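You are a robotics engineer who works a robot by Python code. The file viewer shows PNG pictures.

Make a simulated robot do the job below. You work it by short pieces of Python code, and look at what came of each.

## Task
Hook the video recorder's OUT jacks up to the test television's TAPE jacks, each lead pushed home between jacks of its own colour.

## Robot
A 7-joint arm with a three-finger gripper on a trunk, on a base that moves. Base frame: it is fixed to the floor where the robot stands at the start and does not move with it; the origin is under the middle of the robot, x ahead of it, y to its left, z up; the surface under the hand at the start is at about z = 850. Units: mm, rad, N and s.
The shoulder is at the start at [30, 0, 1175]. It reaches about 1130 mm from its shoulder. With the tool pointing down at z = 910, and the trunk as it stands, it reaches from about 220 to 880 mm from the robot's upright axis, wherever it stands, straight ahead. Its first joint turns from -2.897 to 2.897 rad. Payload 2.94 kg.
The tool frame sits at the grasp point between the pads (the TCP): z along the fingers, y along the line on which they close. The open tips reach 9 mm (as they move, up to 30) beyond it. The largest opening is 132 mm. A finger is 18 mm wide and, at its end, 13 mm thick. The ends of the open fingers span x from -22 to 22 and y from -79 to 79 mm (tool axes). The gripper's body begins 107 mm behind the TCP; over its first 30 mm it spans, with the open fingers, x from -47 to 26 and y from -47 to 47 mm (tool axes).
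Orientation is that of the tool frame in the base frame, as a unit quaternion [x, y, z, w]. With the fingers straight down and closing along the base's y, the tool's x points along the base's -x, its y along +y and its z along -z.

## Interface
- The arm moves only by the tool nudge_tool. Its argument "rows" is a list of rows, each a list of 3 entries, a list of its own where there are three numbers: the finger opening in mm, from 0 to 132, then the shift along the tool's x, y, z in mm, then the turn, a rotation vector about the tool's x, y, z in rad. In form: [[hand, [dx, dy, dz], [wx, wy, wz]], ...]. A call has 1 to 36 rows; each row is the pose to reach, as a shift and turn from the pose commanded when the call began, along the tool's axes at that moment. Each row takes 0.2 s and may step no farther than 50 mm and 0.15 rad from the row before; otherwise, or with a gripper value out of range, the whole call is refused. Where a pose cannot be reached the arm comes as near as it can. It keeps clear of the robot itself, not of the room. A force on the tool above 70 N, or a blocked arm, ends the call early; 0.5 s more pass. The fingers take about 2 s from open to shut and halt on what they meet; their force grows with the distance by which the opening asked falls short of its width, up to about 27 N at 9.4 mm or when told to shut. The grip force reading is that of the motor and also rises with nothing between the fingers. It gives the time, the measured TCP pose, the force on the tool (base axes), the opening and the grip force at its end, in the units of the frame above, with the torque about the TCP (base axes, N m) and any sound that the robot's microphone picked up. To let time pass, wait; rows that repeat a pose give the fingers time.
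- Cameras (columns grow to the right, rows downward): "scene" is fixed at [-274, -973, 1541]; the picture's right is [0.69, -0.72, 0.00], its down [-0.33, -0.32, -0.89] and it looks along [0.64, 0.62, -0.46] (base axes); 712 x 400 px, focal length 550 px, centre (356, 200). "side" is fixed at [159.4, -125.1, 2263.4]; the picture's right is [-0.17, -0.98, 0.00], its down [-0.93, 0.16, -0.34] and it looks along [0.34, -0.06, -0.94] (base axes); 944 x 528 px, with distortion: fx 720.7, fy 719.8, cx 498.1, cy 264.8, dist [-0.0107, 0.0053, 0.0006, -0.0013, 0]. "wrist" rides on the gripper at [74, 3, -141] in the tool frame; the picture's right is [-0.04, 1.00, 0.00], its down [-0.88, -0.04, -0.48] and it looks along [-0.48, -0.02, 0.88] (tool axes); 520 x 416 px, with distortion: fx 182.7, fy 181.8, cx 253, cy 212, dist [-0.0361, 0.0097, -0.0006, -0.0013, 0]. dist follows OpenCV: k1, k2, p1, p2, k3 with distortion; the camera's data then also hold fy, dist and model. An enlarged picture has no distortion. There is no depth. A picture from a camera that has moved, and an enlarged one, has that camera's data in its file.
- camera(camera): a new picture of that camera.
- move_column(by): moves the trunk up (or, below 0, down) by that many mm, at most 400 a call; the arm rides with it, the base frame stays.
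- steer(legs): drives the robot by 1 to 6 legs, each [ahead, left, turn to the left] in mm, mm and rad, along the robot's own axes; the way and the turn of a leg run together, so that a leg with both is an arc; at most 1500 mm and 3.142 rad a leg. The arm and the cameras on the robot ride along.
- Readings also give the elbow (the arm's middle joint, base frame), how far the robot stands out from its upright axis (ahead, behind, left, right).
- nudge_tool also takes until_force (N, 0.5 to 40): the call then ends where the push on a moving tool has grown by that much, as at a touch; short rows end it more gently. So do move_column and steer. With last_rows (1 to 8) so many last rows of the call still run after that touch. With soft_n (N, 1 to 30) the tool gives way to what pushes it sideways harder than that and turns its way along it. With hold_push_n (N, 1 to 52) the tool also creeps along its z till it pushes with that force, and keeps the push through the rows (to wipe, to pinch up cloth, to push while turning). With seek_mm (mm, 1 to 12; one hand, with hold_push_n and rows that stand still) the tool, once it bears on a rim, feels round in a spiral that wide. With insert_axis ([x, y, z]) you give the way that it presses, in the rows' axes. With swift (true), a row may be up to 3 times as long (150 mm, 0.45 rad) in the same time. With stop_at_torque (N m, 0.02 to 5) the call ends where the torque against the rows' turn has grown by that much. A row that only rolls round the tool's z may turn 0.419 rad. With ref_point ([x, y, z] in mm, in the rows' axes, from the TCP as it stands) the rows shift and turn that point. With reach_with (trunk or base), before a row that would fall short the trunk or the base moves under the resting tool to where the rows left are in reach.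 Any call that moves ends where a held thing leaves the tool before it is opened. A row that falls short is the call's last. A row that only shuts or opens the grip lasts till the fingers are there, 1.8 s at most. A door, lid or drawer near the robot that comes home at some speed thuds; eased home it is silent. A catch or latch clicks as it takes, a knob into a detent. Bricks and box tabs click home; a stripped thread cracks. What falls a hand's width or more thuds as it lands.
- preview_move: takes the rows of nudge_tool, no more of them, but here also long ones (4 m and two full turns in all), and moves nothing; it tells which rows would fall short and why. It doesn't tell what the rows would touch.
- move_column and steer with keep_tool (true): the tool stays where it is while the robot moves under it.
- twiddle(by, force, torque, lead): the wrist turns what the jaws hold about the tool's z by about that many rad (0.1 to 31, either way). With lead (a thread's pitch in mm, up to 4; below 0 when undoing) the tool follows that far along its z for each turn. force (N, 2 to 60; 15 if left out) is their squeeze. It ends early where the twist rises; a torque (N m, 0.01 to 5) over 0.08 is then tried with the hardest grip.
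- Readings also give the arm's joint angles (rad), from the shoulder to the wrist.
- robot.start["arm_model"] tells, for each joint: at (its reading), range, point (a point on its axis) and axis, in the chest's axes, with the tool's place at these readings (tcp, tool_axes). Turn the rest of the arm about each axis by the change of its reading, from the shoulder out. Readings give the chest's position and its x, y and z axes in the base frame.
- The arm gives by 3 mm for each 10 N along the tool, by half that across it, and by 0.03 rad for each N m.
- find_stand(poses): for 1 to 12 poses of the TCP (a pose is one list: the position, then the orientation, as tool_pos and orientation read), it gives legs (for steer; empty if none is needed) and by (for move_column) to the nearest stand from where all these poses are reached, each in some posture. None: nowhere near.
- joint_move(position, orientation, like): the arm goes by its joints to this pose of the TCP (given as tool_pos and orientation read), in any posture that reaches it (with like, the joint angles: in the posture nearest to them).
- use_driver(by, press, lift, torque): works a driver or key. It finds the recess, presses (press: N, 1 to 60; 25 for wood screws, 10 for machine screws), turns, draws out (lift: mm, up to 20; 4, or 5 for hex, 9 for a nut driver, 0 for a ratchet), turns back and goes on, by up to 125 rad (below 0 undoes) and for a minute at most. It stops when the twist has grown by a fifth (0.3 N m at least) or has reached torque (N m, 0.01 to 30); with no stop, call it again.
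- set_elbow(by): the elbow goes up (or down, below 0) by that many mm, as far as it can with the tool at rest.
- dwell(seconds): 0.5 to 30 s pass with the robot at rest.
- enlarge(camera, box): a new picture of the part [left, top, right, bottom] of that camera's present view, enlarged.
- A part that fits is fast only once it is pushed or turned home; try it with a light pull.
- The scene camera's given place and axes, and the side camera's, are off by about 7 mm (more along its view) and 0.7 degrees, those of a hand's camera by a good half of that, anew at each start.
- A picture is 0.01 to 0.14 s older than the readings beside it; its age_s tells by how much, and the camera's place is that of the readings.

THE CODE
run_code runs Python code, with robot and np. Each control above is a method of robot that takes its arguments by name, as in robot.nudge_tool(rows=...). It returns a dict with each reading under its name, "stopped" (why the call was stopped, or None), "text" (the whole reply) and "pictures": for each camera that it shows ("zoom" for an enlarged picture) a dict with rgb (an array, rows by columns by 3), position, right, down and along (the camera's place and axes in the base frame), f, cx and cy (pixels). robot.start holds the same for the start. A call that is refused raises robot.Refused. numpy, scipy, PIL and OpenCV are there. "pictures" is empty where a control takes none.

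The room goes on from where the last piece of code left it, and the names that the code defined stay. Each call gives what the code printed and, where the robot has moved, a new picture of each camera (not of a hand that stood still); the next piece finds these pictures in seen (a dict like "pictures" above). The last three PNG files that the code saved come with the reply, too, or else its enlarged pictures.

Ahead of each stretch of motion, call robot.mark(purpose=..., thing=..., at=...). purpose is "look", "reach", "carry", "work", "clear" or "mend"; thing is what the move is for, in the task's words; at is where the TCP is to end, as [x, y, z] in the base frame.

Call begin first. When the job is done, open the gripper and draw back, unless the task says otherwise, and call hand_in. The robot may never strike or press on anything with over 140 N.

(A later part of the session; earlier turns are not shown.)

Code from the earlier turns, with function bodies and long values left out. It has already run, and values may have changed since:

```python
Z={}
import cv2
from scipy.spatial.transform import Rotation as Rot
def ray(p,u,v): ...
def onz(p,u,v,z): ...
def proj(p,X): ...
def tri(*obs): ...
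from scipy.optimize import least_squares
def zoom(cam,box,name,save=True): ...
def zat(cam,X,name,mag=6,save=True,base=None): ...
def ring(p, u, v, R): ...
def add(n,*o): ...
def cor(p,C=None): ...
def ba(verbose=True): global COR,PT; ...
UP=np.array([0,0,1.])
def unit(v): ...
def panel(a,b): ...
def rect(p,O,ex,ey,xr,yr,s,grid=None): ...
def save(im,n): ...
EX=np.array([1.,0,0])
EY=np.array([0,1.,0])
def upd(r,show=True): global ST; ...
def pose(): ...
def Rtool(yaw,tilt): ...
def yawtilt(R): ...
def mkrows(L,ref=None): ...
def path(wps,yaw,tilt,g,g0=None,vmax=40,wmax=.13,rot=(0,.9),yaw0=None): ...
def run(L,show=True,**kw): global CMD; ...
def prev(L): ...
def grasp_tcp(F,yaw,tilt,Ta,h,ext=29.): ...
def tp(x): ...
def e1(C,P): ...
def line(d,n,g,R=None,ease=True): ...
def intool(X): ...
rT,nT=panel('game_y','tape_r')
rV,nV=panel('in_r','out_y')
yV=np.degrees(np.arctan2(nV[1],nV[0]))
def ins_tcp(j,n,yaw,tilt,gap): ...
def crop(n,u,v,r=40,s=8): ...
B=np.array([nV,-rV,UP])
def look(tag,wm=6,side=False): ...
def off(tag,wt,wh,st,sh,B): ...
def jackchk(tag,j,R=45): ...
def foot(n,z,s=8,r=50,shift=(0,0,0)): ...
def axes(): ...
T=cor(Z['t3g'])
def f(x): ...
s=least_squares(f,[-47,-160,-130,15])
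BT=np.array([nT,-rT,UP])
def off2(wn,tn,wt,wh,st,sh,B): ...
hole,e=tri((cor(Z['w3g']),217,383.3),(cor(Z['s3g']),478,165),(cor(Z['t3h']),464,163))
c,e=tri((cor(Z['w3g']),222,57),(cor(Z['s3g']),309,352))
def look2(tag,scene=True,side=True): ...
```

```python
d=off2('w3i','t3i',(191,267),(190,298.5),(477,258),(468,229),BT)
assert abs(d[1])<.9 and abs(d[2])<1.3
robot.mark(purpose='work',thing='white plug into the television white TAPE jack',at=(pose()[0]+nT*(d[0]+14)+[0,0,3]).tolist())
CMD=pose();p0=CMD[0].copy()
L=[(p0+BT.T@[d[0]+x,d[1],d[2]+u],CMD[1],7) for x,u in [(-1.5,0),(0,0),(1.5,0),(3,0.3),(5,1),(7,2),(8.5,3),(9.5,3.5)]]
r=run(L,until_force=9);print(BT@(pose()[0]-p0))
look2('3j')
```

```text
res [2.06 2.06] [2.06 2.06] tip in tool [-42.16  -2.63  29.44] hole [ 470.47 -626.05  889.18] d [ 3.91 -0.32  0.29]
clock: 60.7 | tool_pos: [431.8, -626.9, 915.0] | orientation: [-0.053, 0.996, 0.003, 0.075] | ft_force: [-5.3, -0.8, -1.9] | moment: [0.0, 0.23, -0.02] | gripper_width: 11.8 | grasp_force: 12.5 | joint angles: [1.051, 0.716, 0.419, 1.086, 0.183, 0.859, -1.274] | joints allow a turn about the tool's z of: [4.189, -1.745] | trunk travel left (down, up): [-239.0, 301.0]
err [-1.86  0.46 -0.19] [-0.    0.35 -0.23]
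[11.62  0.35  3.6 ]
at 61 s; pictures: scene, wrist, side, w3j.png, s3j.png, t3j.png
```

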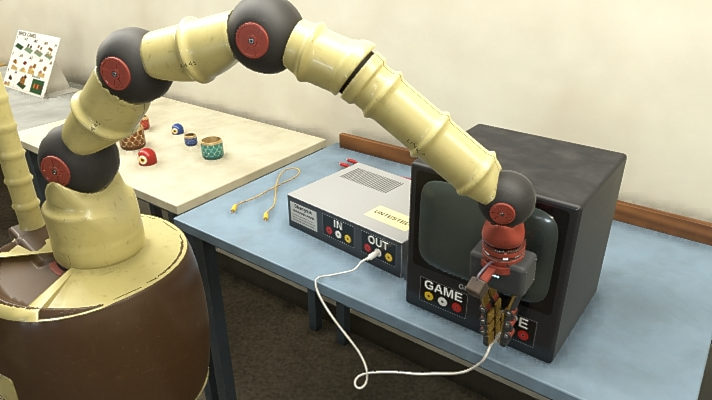

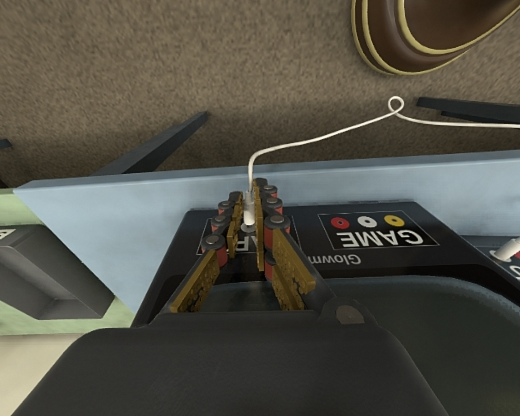

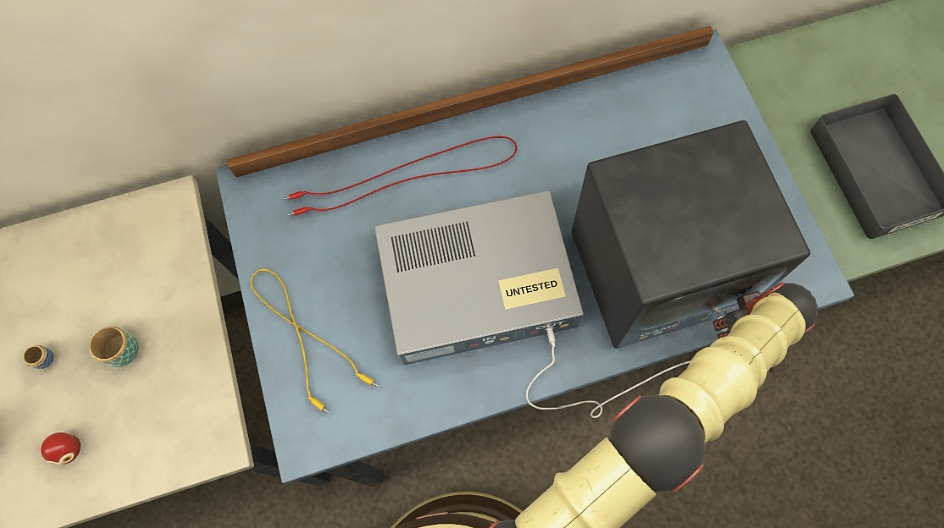

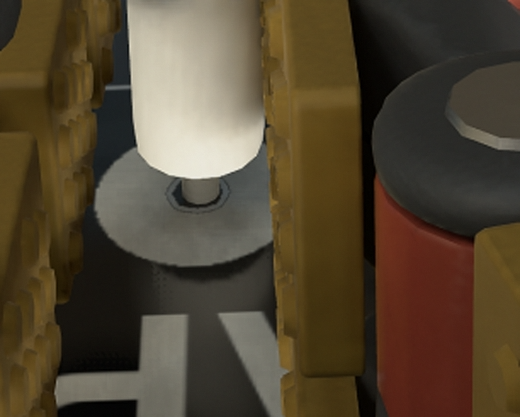

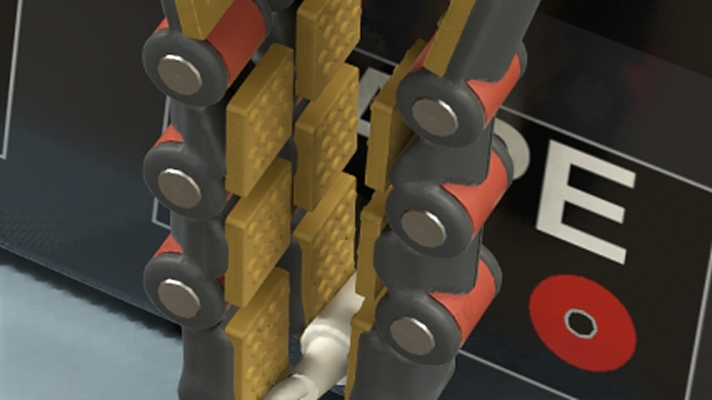

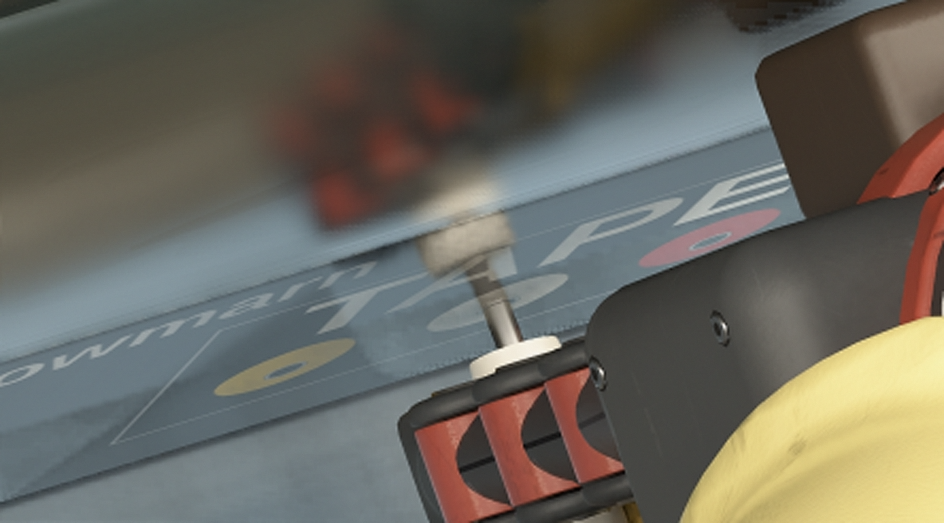

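```python
def about(p,R,R2,c=(-7,-1,25)):
    c=np.array(c,float);return p+R@c-R2@c
def pitched(R,deg): return R@Rot.from_rotvec([0,-np.radians(deg),0]).as_matrix()
pc,Rc=CMD;R2=pitched(Rc,1.3);print(yawtilt(Rc),yawtilt(R2))
assert yawtilt(R2)[1]>yawtilt(Rc)[1]
p2=about(pc,Rc,R2)
run([(p2+nT*.5,R2,7),(p2+nT*.5,R2,0)])
L=[(p2+nT*x,R2,0) for x in [2,3.5,5,6.5,7.5,8.5,9.2]]
r=run(L,until_force=20);print(BT@(pose()[0]-p0))
look2('3k')
```

```text
(np.float64(6.339634001522536), np.float64(8.95643455247504), np.float64(-0.1496704221553281)) (np.float64(6.343127355563503), np.float64(10.256429989729744), np.float64(-0.1496704221553281))
clock: 62.2 | tool_pos: [431.8, -627.0, 915.1] | orientation: [-0.058, 0.994, 0.004, 0.088] | ft_force: [-3.8, -1.0, -2.8] | moment: [-0.06, 0.2, -0.03] | gripper_width: 11.8 | grasp_force: 26.5 | joint angles: [1.061, 0.707, 0.428, 1.094, 0.22, 0.846, -1.314] | joints allow a turn about the tool's z of: [4.189, -1.571] | trunk travel left (down, up): [-239.0, 301.0]
err [-1.83  0.36  0.16] [0.   0.15 0.35]
clock: 64.1 | tool_pos: [438.4, -627.3, 914.2] | orientation: [-0.059, 0.994, 0.004, 0.093] | ft_force: [-7.7, -1.7, -0.4] | moment: [-0.02, 0.19, 0.04] | gripper_width: 11.8 | grasp_force: 26.8 | joint angles: [1.054, 0.717, 0.422, 1.084, 0.227, 0.85, -1.314] | joints allow a turn about the tool's z of: [4.189, -1.571] | trunk travel left (down, up): [-239.0, 301.0] | heard: snap
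err [-3.87 -0.95 -0.74] [ 0.02 -0.42  0.46]
[18.13 -0.81  2.8 ]
at 64 s; pictures: scene, wrist, side, w3k.png, s3k.png, t3k.png
```

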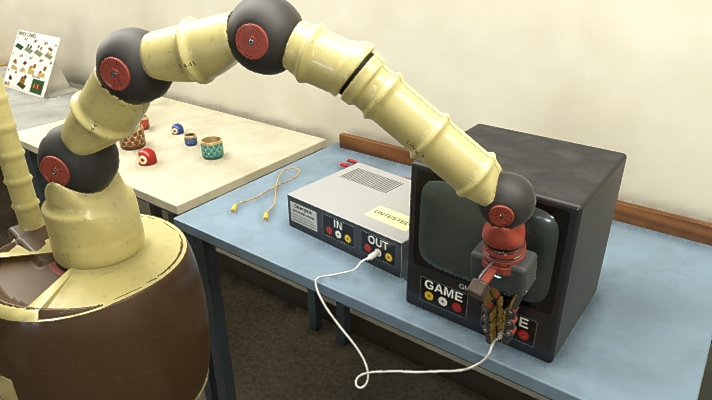

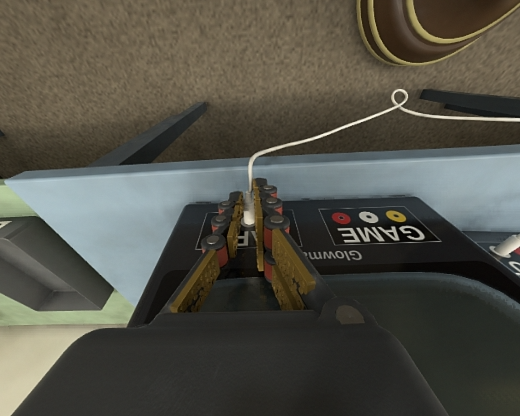

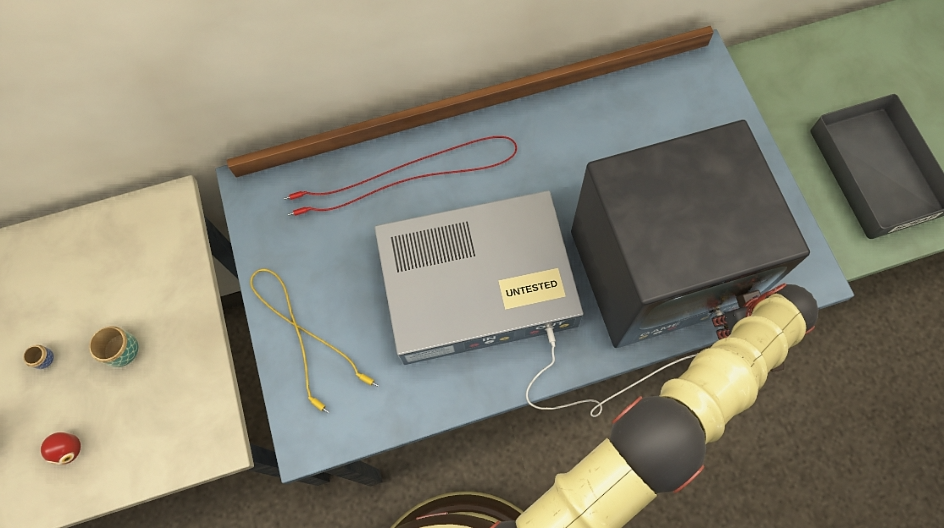

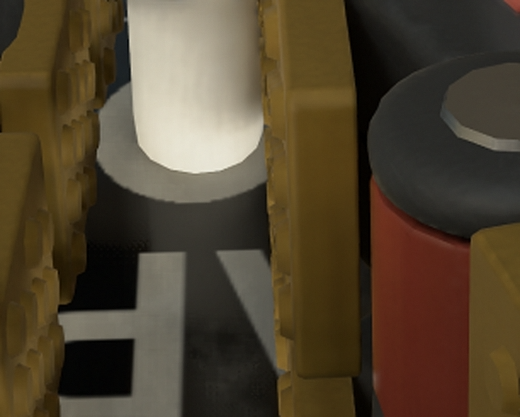

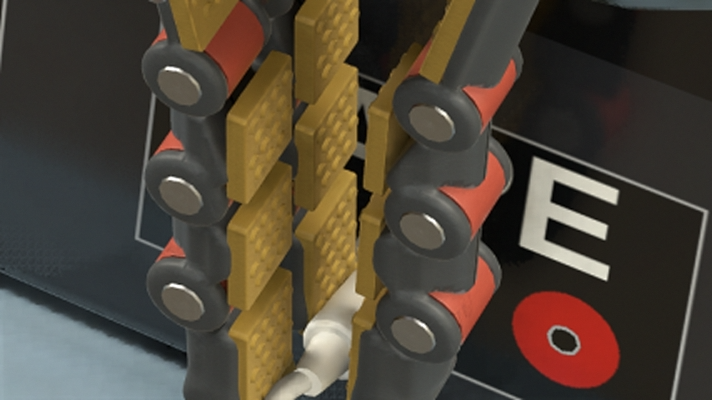

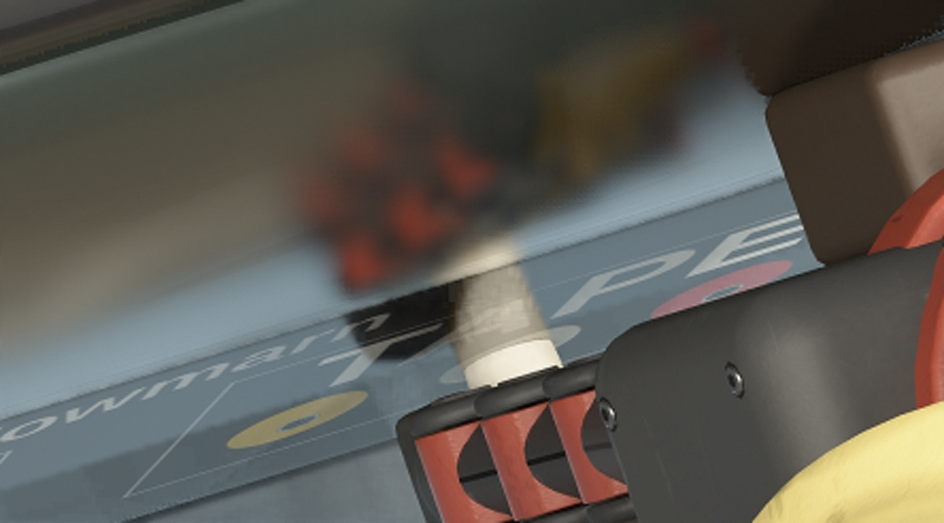

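```python
L=line(-nT*6,3,0);L+=[L[-1]]*2
r=run(L);print(BT@(pose()[0]-p0))
zat('side',tp([-42,0,25]),'t3l',16)
zat('side',[460,130,856],'t4a',6,False);zat('scene',[460,130,856],'s4a',6)
save(rect(Z['t4a'],[0,0,856],-EY,EX,(-230,-40),(400,520),6,10),'b')
```

```text
clock: 65.3 | tool_pos: [438.7, -627.1, 914.3] | orientation: [-0.057, 0.994, 0.002, 0.094] | ft_force: [8.0, -1.7, -3.4] | mean force: [7.08, -1.99, -2.94] | moment: [-0.04, -0.04, -0.04] | gripper_width: 11.8 | grasp_force: 26.5 | joint angles: [1.056, 0.707, 0.428, 1.093, 0.232, 0.841, -1.319] | joints allow a turn about the tool's z of: [4.189, -1.571] | trunk travel left (down, up): [-239.0, 301.0]
err [ 2.39 -0.05 -0.64] [-0.18 -0.55  0.21]
[18.45 -0.65  2.9 ]
at 65 s; pictures: scene, wrist, side, t3l.png, s4a.png, b.png
```

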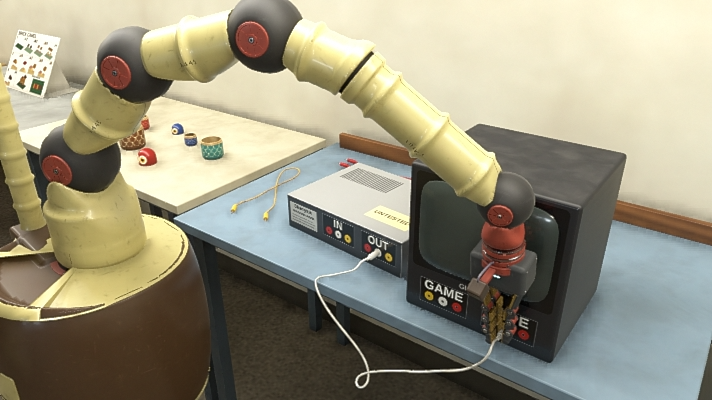

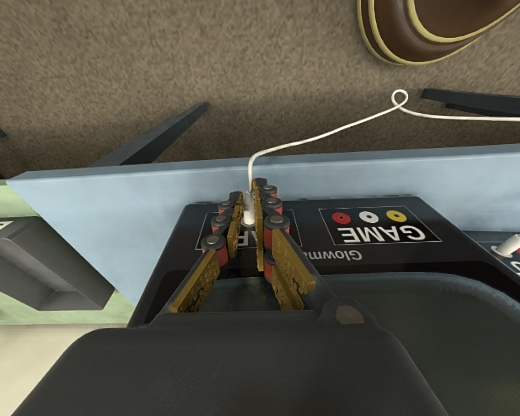

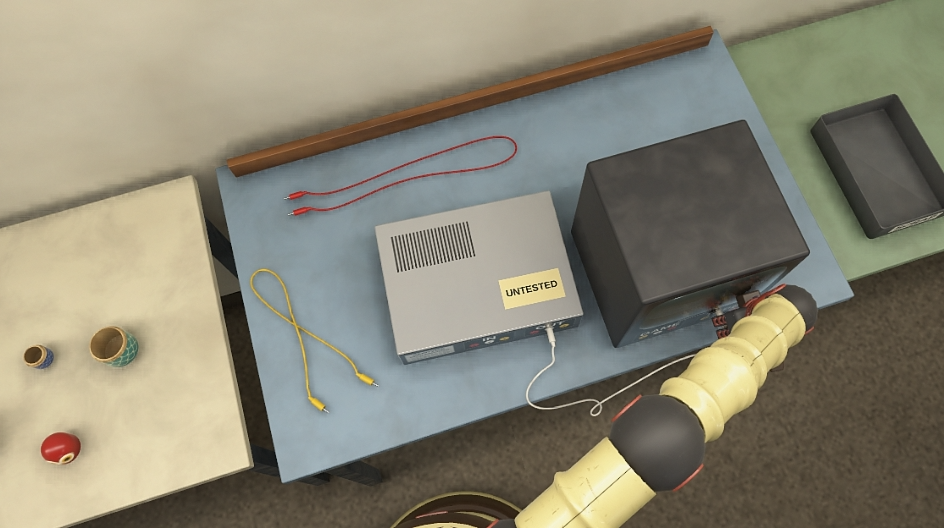

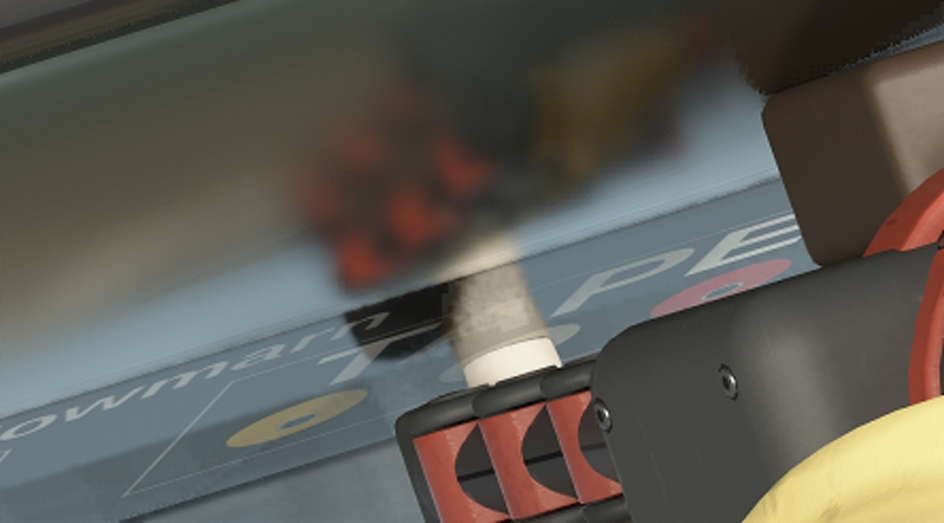

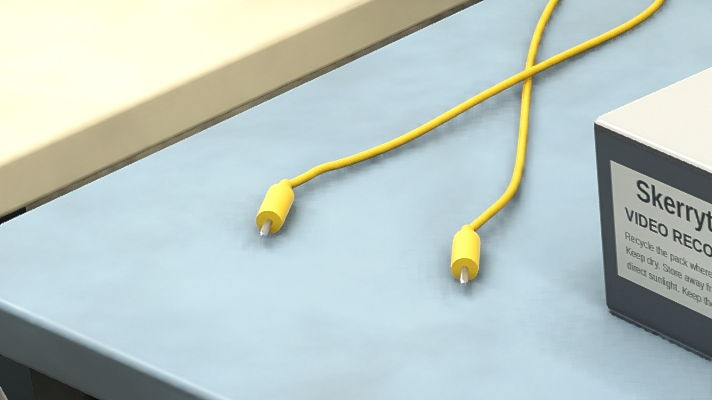

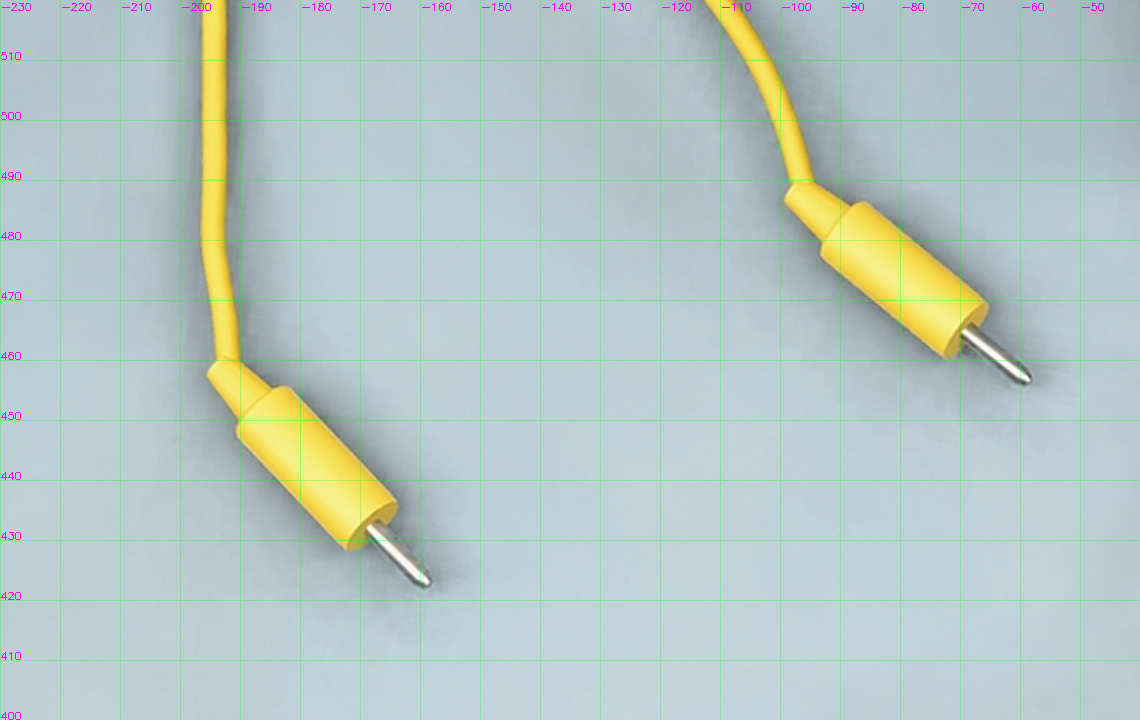

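```python
p,R=pose();robot.mark(purpose='clear',thing='white plug in the television TAPE jack',at=(p-nT*20+[0,0,30]).tolist())
CMD=(CMD[0]+nT*1.5,CMD[1])
run(line([0,0,0],1,21))
F=np.array([465,69.3]);G=grasp_tcp(F,-129.2,3,25,20,28.3)
robot.mark(purpose='reach',thing='yellow lead, first plug',at=(G-[0,0,20]).tolist())
p=CMD[0]
L=path([p-nT*12+[0,0,28],[380,-560,990],[375,-380,1005],[410,-80,1000],[465,70,965],G+[0,0,15],G],-129.2,3,28,rot=(.17,.92),wmax=.14,vmax=45)
L=[(a,b,21 if i<3 else 29) for i,(a,b,c) in enumerate(L)]
prev(L);run(L)
zat('wrist',tp([-10,0,45]),'w4a',5,False)
save(np.hstack([foot('w4a',856,6),foot('t4a',856,6)]),'a')
```

```text
clock: 67.2 | tool_pos: [440.0, -626.3, 912.7] | orientation: [-0.058, 0.994, 0.005, 0.093] | ft_force: [0.0, -0.5, -0.5] | mean force: [-0.41, -0.06, 0.2] | moment: [0.03, -0.02, 0.03] | gripper_width: 20.4 | grasp_force: 0.0 | joint angles: [1.054, 0.716, 0.422, 1.084, 0.229, 0.85, -1.316] | joints allow a turn about the tool's z of: [4.189, -1.571] | trunk travel left (down, up): [-239.0, 301.0]
err [ 2.2   0.58 -2.24] [ 0.15 -0.42  0.36]
26 every row is in reach
clock: 73.5 | tool_pos: [478.5, 88.8, 900.2] | orientation: [0.903, 0.429, -0.023, 0.011] | ft_force: [0.3, -0.4, 0.3] | moment: [0.05, 0.01, -0.03] | gripper_width: 28.3 | grasp_force: 0.1 | joint angles: [-0.213, 0.126, 0.74, 1.763, -0.061, 0.55, 2.52] | joints allow a turn about the tool's z of: [0.349, -5.411] | trunk travel left (down, up): [-239.0, 301.0]
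err [-3.24 -1.02  0.79] [ 0.06 -0.06  0.02]
at 74 s; pictures: scene, wrist, side, a.png
```

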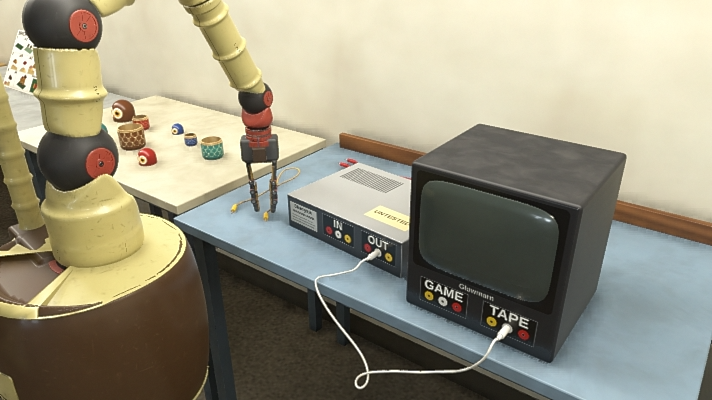

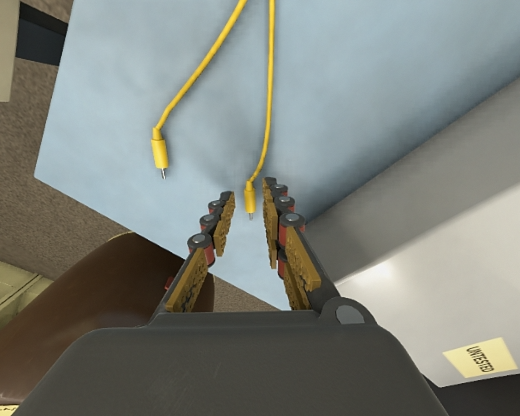

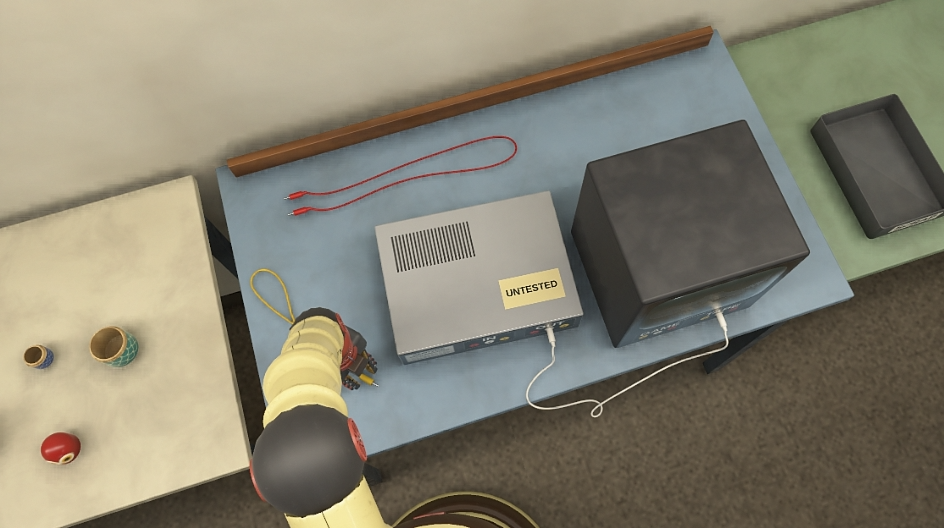

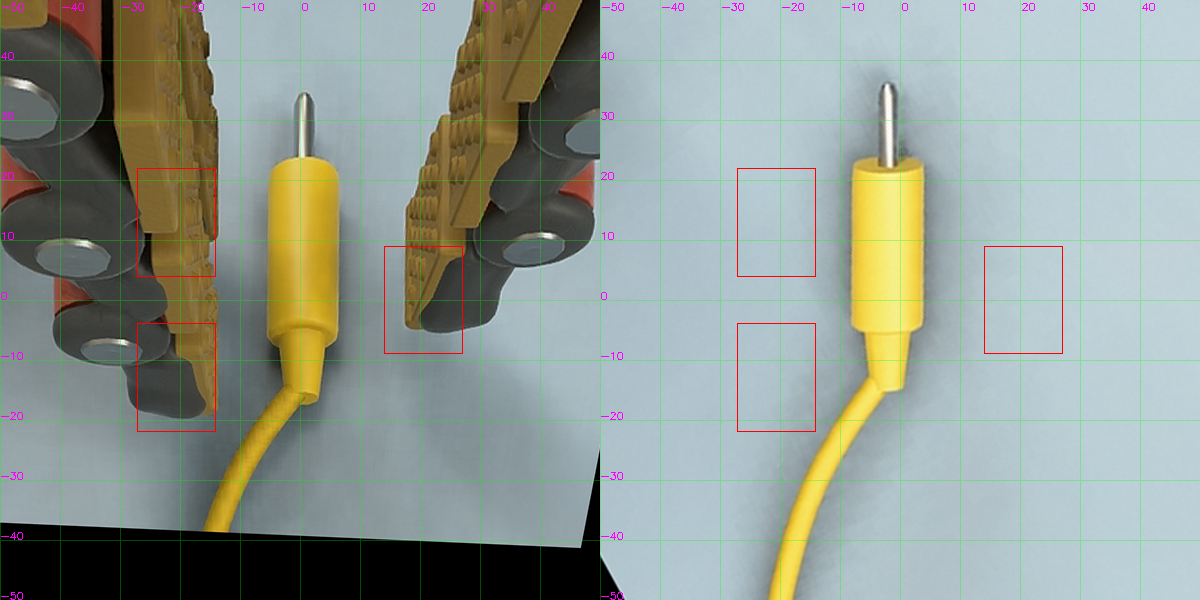

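```python
def pick(fwd,left,ztouch,g,gc,R=None):
    global CMD
    CMD=pose();a,lf=axes()
    L=line(lf*left+a*fwd+[0,0,ztouch+1.2-CMD[0][2]],5,g,R)
    L+=[(L[-1][0]-[0,0,k],L[-1][1],g) for k in (.6,1.2)]
    run(L,until_force=2.5)
    assert pose()[0][2]<ztouch+2.2
    run(line([0,0,0],1,gc))
pick(-3.6,0.3,879.3,29,0)
zat('wrist',tp([-10,0,28]),'w4b',6);zat('scene',tp([-10,0,28]),'s4b',10);zat('side',tp([-10,0,28]),'t4b',10)
```

```text
clock: 75.1 | tool_pos: [480.3, 92.5, 880.8] | orientation: [0.902, 0.43, -0.023, 0.011] | ft_force: [-0.8, 0.3, 1.2] | moment: [-0.01, -0.03, -0.01] | gripper_width: 28.3 | grasp_force: 0.1 | joint angles: [-0.22, 0.162, 0.757, 1.742, -0.066, 0.518, 2.532] | joints allow a turn about the tool's z of: [0.349, -5.411] | trunk travel left (down, up): [-239.0, 301.0]
err [-0.71  1.1   1.5 ] [0.   0.   0.15]
clock: 76.3 | tool_pos: [481.1, 91.9, 880.2] | orientation: [0.903, 0.429, -0.024, 0.011] | ft_force: [-0.2, 0.0, 0.8] | mean force: [-0.11, -0.44, 0.66] | moment: [0.01, 0.0, 0.0] | gripper_width: 12.1 | grasp_force: 27.0 | joint angles: [-0.22, 0.164, 0.757, 1.74, -0.068, 0.518, 2.534] | joints allow a turn about the tool's z of: [0.349, -5.411] | trunk travel left (down, up): [-239.0, 301.0]
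err [0.09 0.5  0.9 ] [-0.05  0.1  -0.  ]
at 76 s; pictures: scene, wrist, side, w4b.png, s4b.png, t4b.png
```

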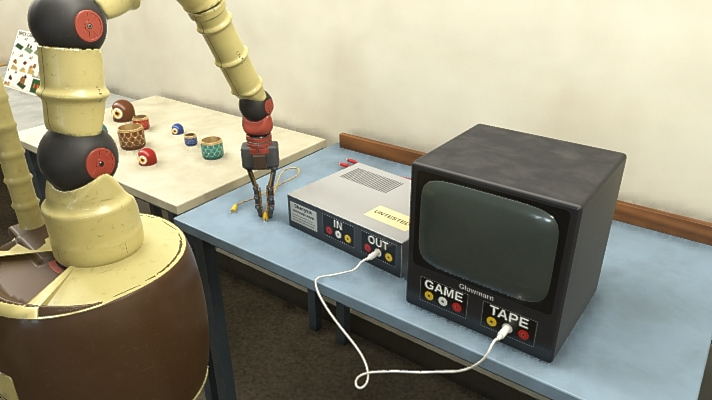

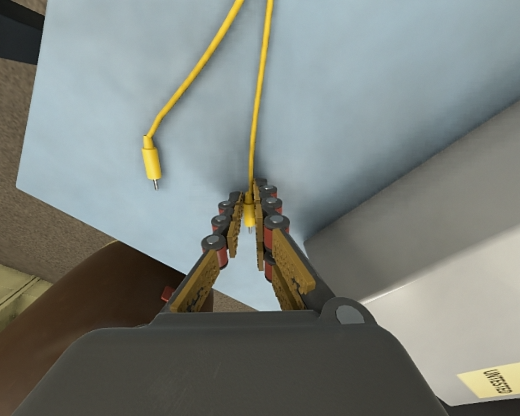

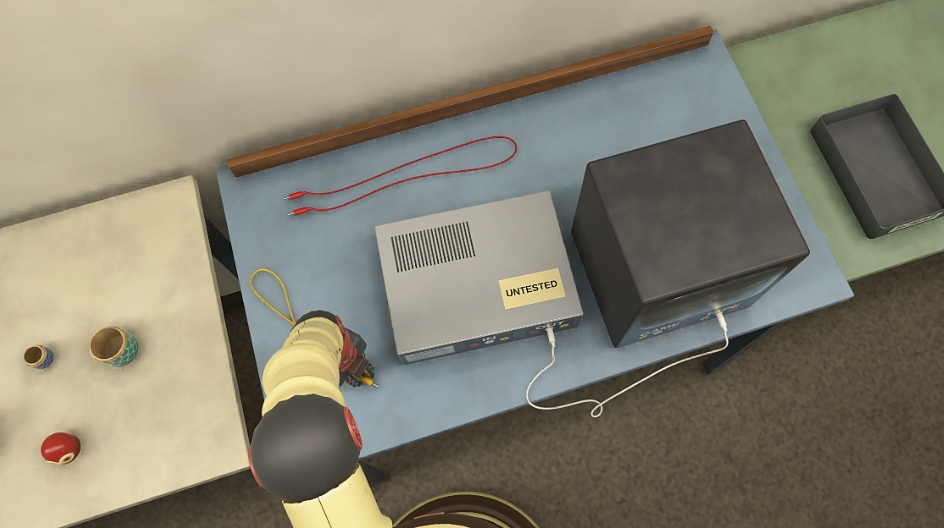

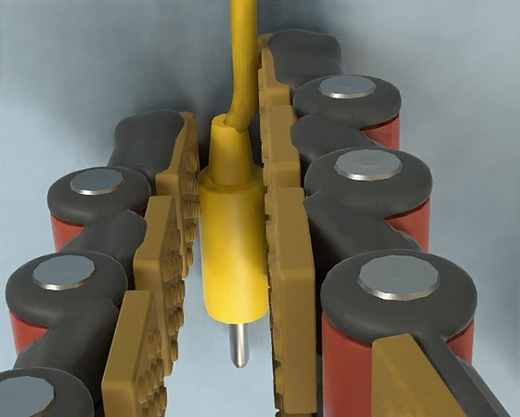

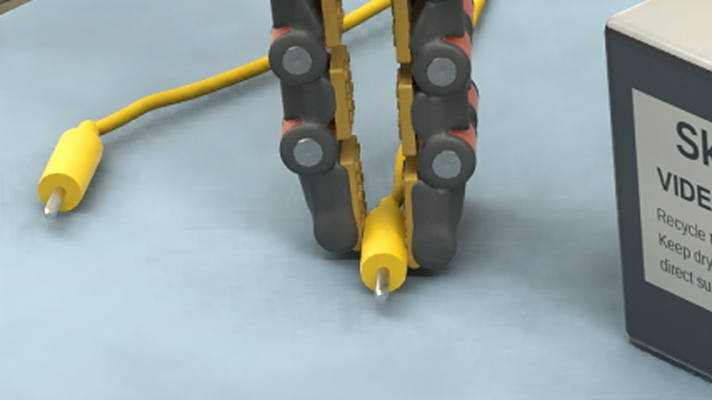

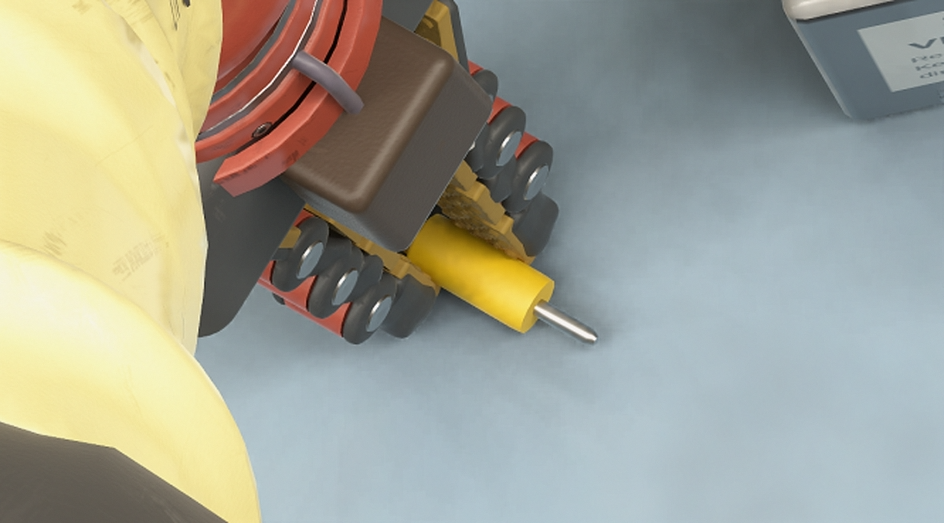

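```python
t1,e=tri((cor(Z['w4b']),240,366),(cor(Z['s4b']),381,297),(cor(Z['t4b']),596,340));print(intool(t1),e)
t2,e=tri((cor(Z['w4b']),229,120),(cor(Z['s4b']),390,203));print(intool(t2),e)
TIP=np.array([-39,-1,26.])
G=ins_tcp('out_y',nV,yV,3,13)
robot.mark(purpose='carry',thing='yellow lead, first plug, to the recorder yellow OUT jack',at=ins_tcp('out_y',nV,yV,3,0).tolist())
CMD=pose();p=CMD[0]
L=path([p+[-10,-10,35],[425,10,950],[410,-130,965],[425,-290,965],G+[-4,0,18],G],yV,3,0,rot=(.06,.85),wmax=.14,vmax=36)
prev(L);run(L)
look('4c')
save(np.hstack([crop('w4c',240,320,60,5),crop('s4c',420,220,60,5)]),'c')
```

```text
[-40.4   -0.43  27.28] [2.29 1.04 1.26]
[11.14 -0.2  24.25] [1.67 1.67]
24 every row is in reach
clock: 82.1 | tool_pos: [448.5, -318.7, 913.2] | orientation: [-0.02, 0.999, 0.002, 0.027] | ft_force: [-0.1, 0.1, -0.9] | moment: [0.0, -0.02, 0.05] | gripper_width: 12.1 | grasp_force: 26.8 | joint angles: [0.672, 0.223, 0.651, 1.682, 0.075, 0.543, -0.775] | joints allow a turn about the tool's z of: [3.665, -2.094] | trunk travel left (down, up): [-239.0, 301.0]
err [-0.07  0.62 -1.28] [ 0.17 -0.09  0.07]
at 82 s; pictures: scene, wrist, side, w4c.png, s4c.png, c.png
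```

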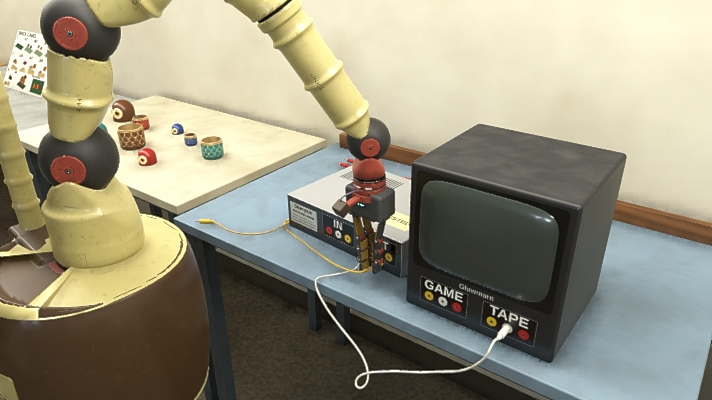

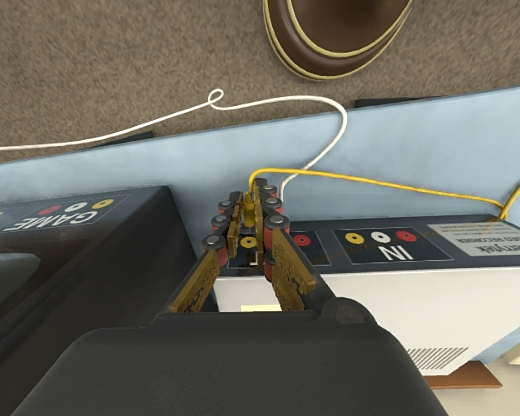

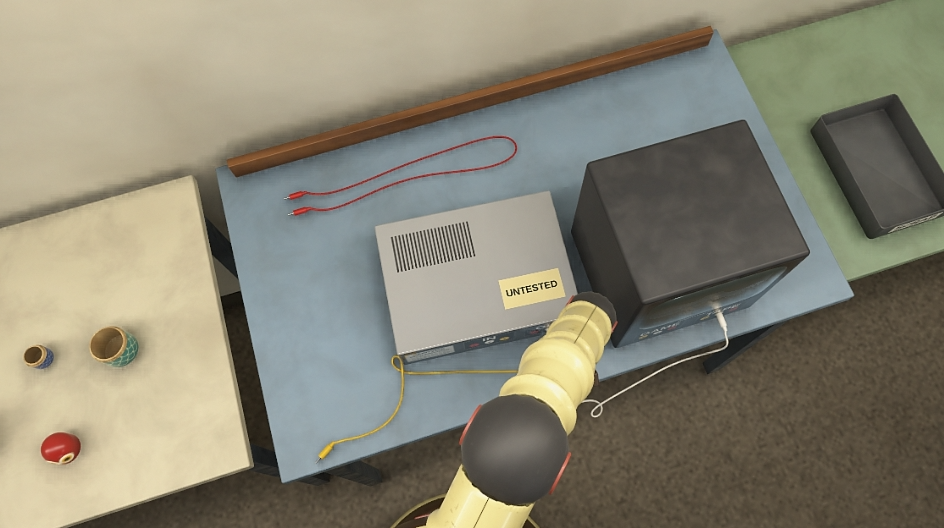

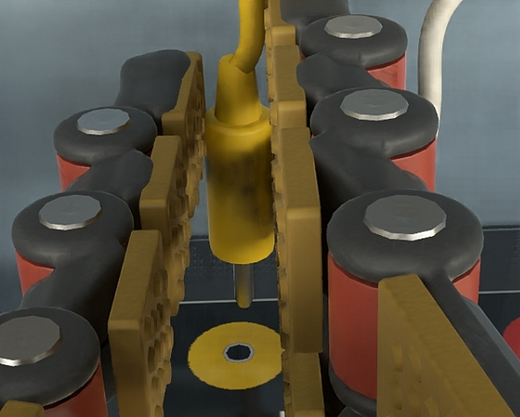

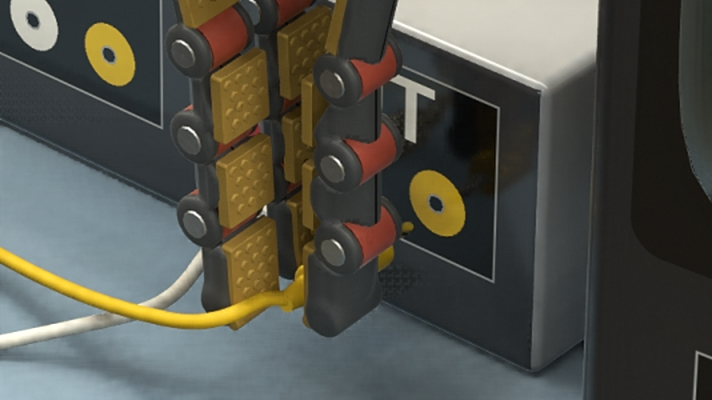

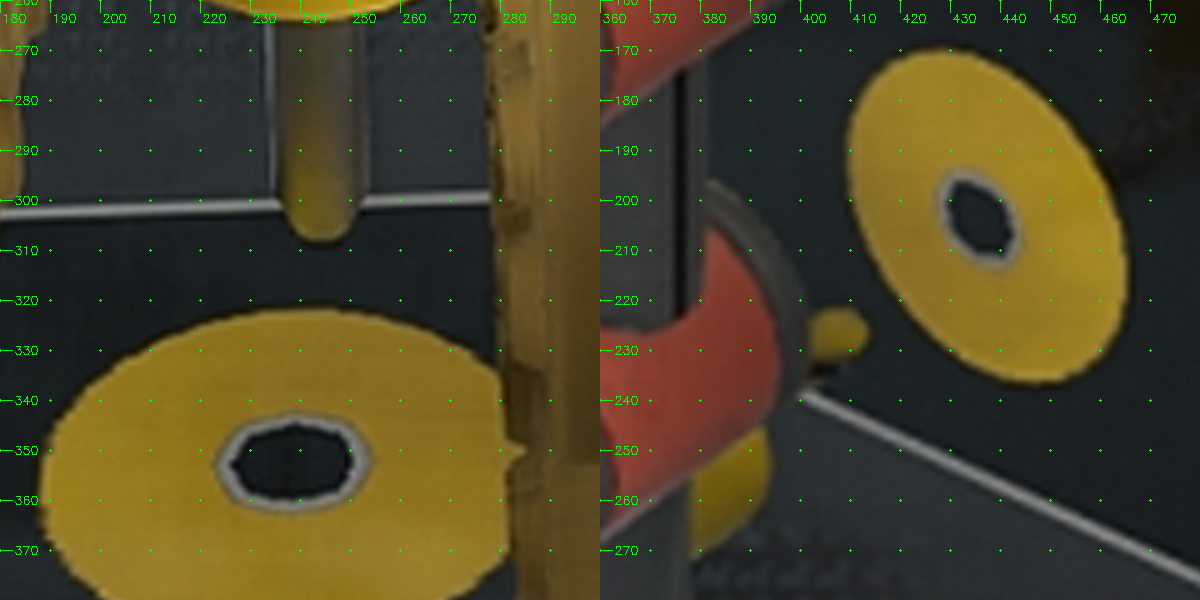

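```python
d=off('4c',(244,305.5),(238.5,352.7),(411,225),(435.7,203.7),B)
t2,e=tri((cor(Z['w4c']),235,59),(cor(Z['s4c']),286,300));print(intool(t2),e)
CMD=pose()
run(line(B.T@[d[0]-2.5,d[1],d[2]],4,0))
look2('4d',side=False)
```

```text
res [0.5 0.5] [0.51 0.51] tip in tool [-41.7   -1.46  26.65] hole [ 500.26 -319.5   892.12] d [ 8.61 -1.47  3.28]
[ 8.82 -0.28 23.45] [0.15 0.15]
clock: 83.1 | tool_pos: [453.4, -319.4, 917.1] | orientation: [-0.02, 0.999, 0.002, 0.027] | ft_force: [0.8, 0.2, 0.5] | moment: [0.01, 0.0, -0.03] | gripper_width: 12.1 | grasp_force: 26.5 | joint angles: [0.667, 0.23, 0.642, 1.67, 0.073, 0.557, -0.768] | joints allow a turn about the tool's z of: [3.665, -2.094] | trunk travel left (down, up): [-239.0, 301.0]
err [-1.26  0.53  0.62] [0. 0. 0.]
at 83 s; pictures: scene, wrist, side, w4d.png, s4d.png
```

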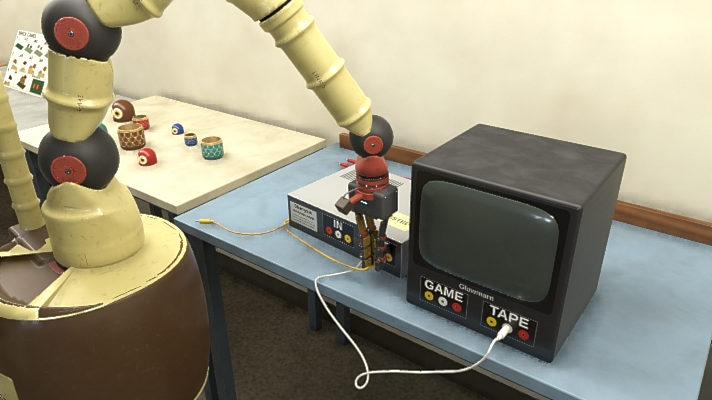

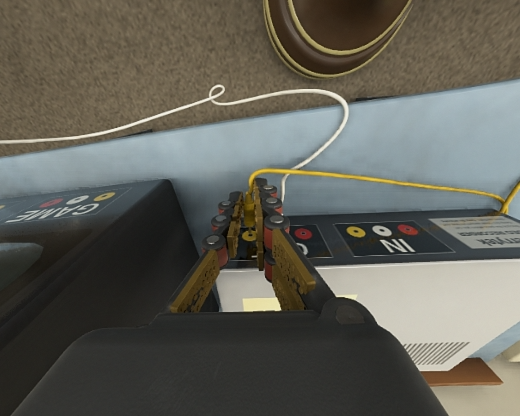

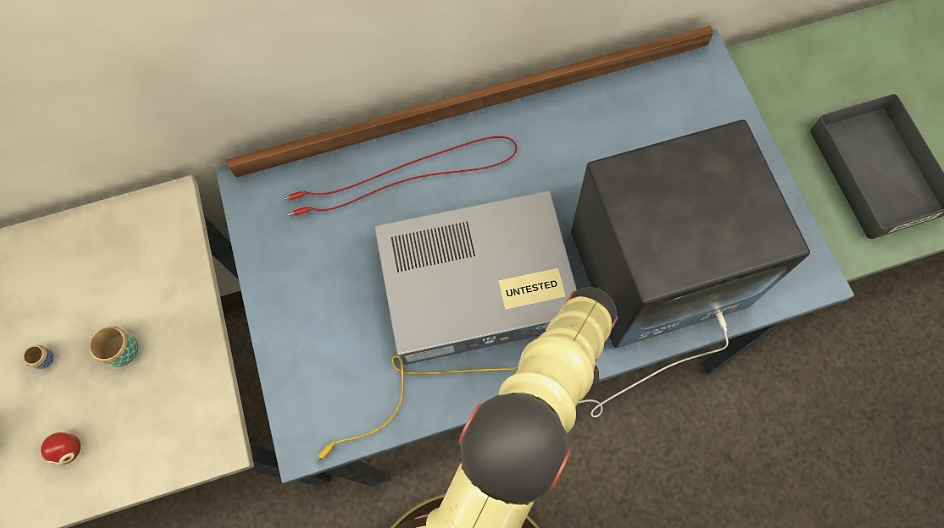

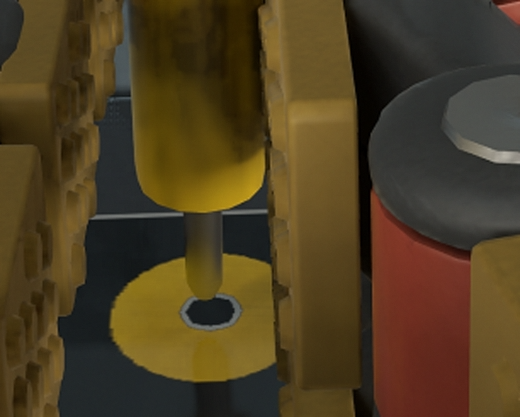

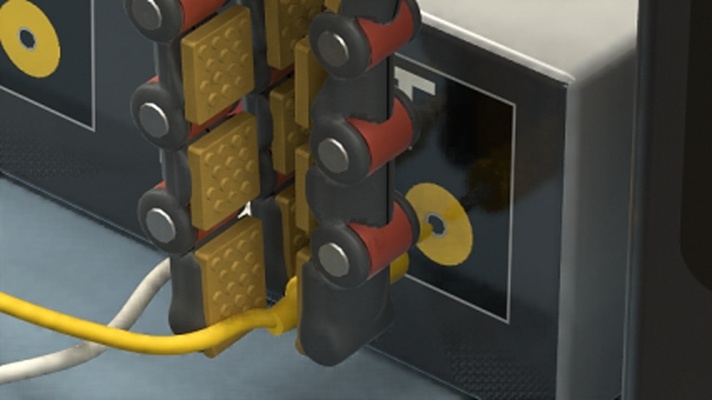

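```python
d=off('4d',(205,295.5),(211,312.5),(430,228),(436,224),B)
assert abs(d[1])<.9 and abs(d[2])<1.2
robot.mark(purpose='work',thing='yellow plug into the recorder yellow OUT jack',at=(pose()[0]+nV*(d[0]+14)).tolist())
CMD=pose();p0=CMD[0].copy()
L=[(p0+B.T@[d[0]+x,d[1],d[2]],CMD[1],0) for x in [-.5,1,2.5,4.5,6.5,8]]
r=run(L,until_force=8);print(B@(pose()[0]-p0))
if not r['stopped']:
    L=[(p0+B.T@[d[0]+x,d[1],d[2]],CMD[1],0) for x in [10,12,13.5,15,16,17,17.5]]
    r=run(L,until_force=22);print(B@(pose()[0]-p0))
look2('4e',side=False)
```

```text
res [1.12 1.12] [1.03 1.03] tip in tool [-43.3   -2.79  26.41] hole [ 500.59 -319.82  892.67] d [ 2.47  0.41 -0.39]
clock: 84.8 | tool_pos: [463.5, -318.1, 916.3] | orientation: [-0.019, 0.999, 0.002, 0.026] | ft_force: [-2.9, -0.4, 0.1] | moment: [-0.01, 0.07, -0.03] | gripper_width: 12.1 | grasp_force: 26.9 | joint angles: [0.653, 0.25, 0.635, 1.648, 0.066, 0.569, -0.747] | joints allow a turn about the tool's z of: [3.665, -2.269] | trunk travel left (down, up): [-239.0, 301.0]
err [-0.34  0.49 -0.41] [ 0.    0.11 -0.11]
[10.14  0.91 -0.8 ]
clock: 86.4 | tool_pos: [471.2, -319.1, 916.0] | orientation: [-0.019, 1.0, 0.003, 0.023] | ft_force: [-9.7, -3.8, -1.1] | moment: [-0.1, 0.22, -0.11] | gripper_width: 12.1 | grasp_force: 27.4 | joint angles: [0.641, 0.265, 0.628, 1.63, 0.056, 0.583, -0.724] | joints allow a turn about the tool's z of: [3.665, -2.269] | trunk travel left (down, up): [-239.0, 301.0] | heard: snap
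err [-2.13 -0.88 -0.71] [ 0.11  0.46 -0.11]
[17.8  -0.39 -1.1 ]
at 86 s; pictures: scene, wrist, side, w4e.png, s4e.png
```

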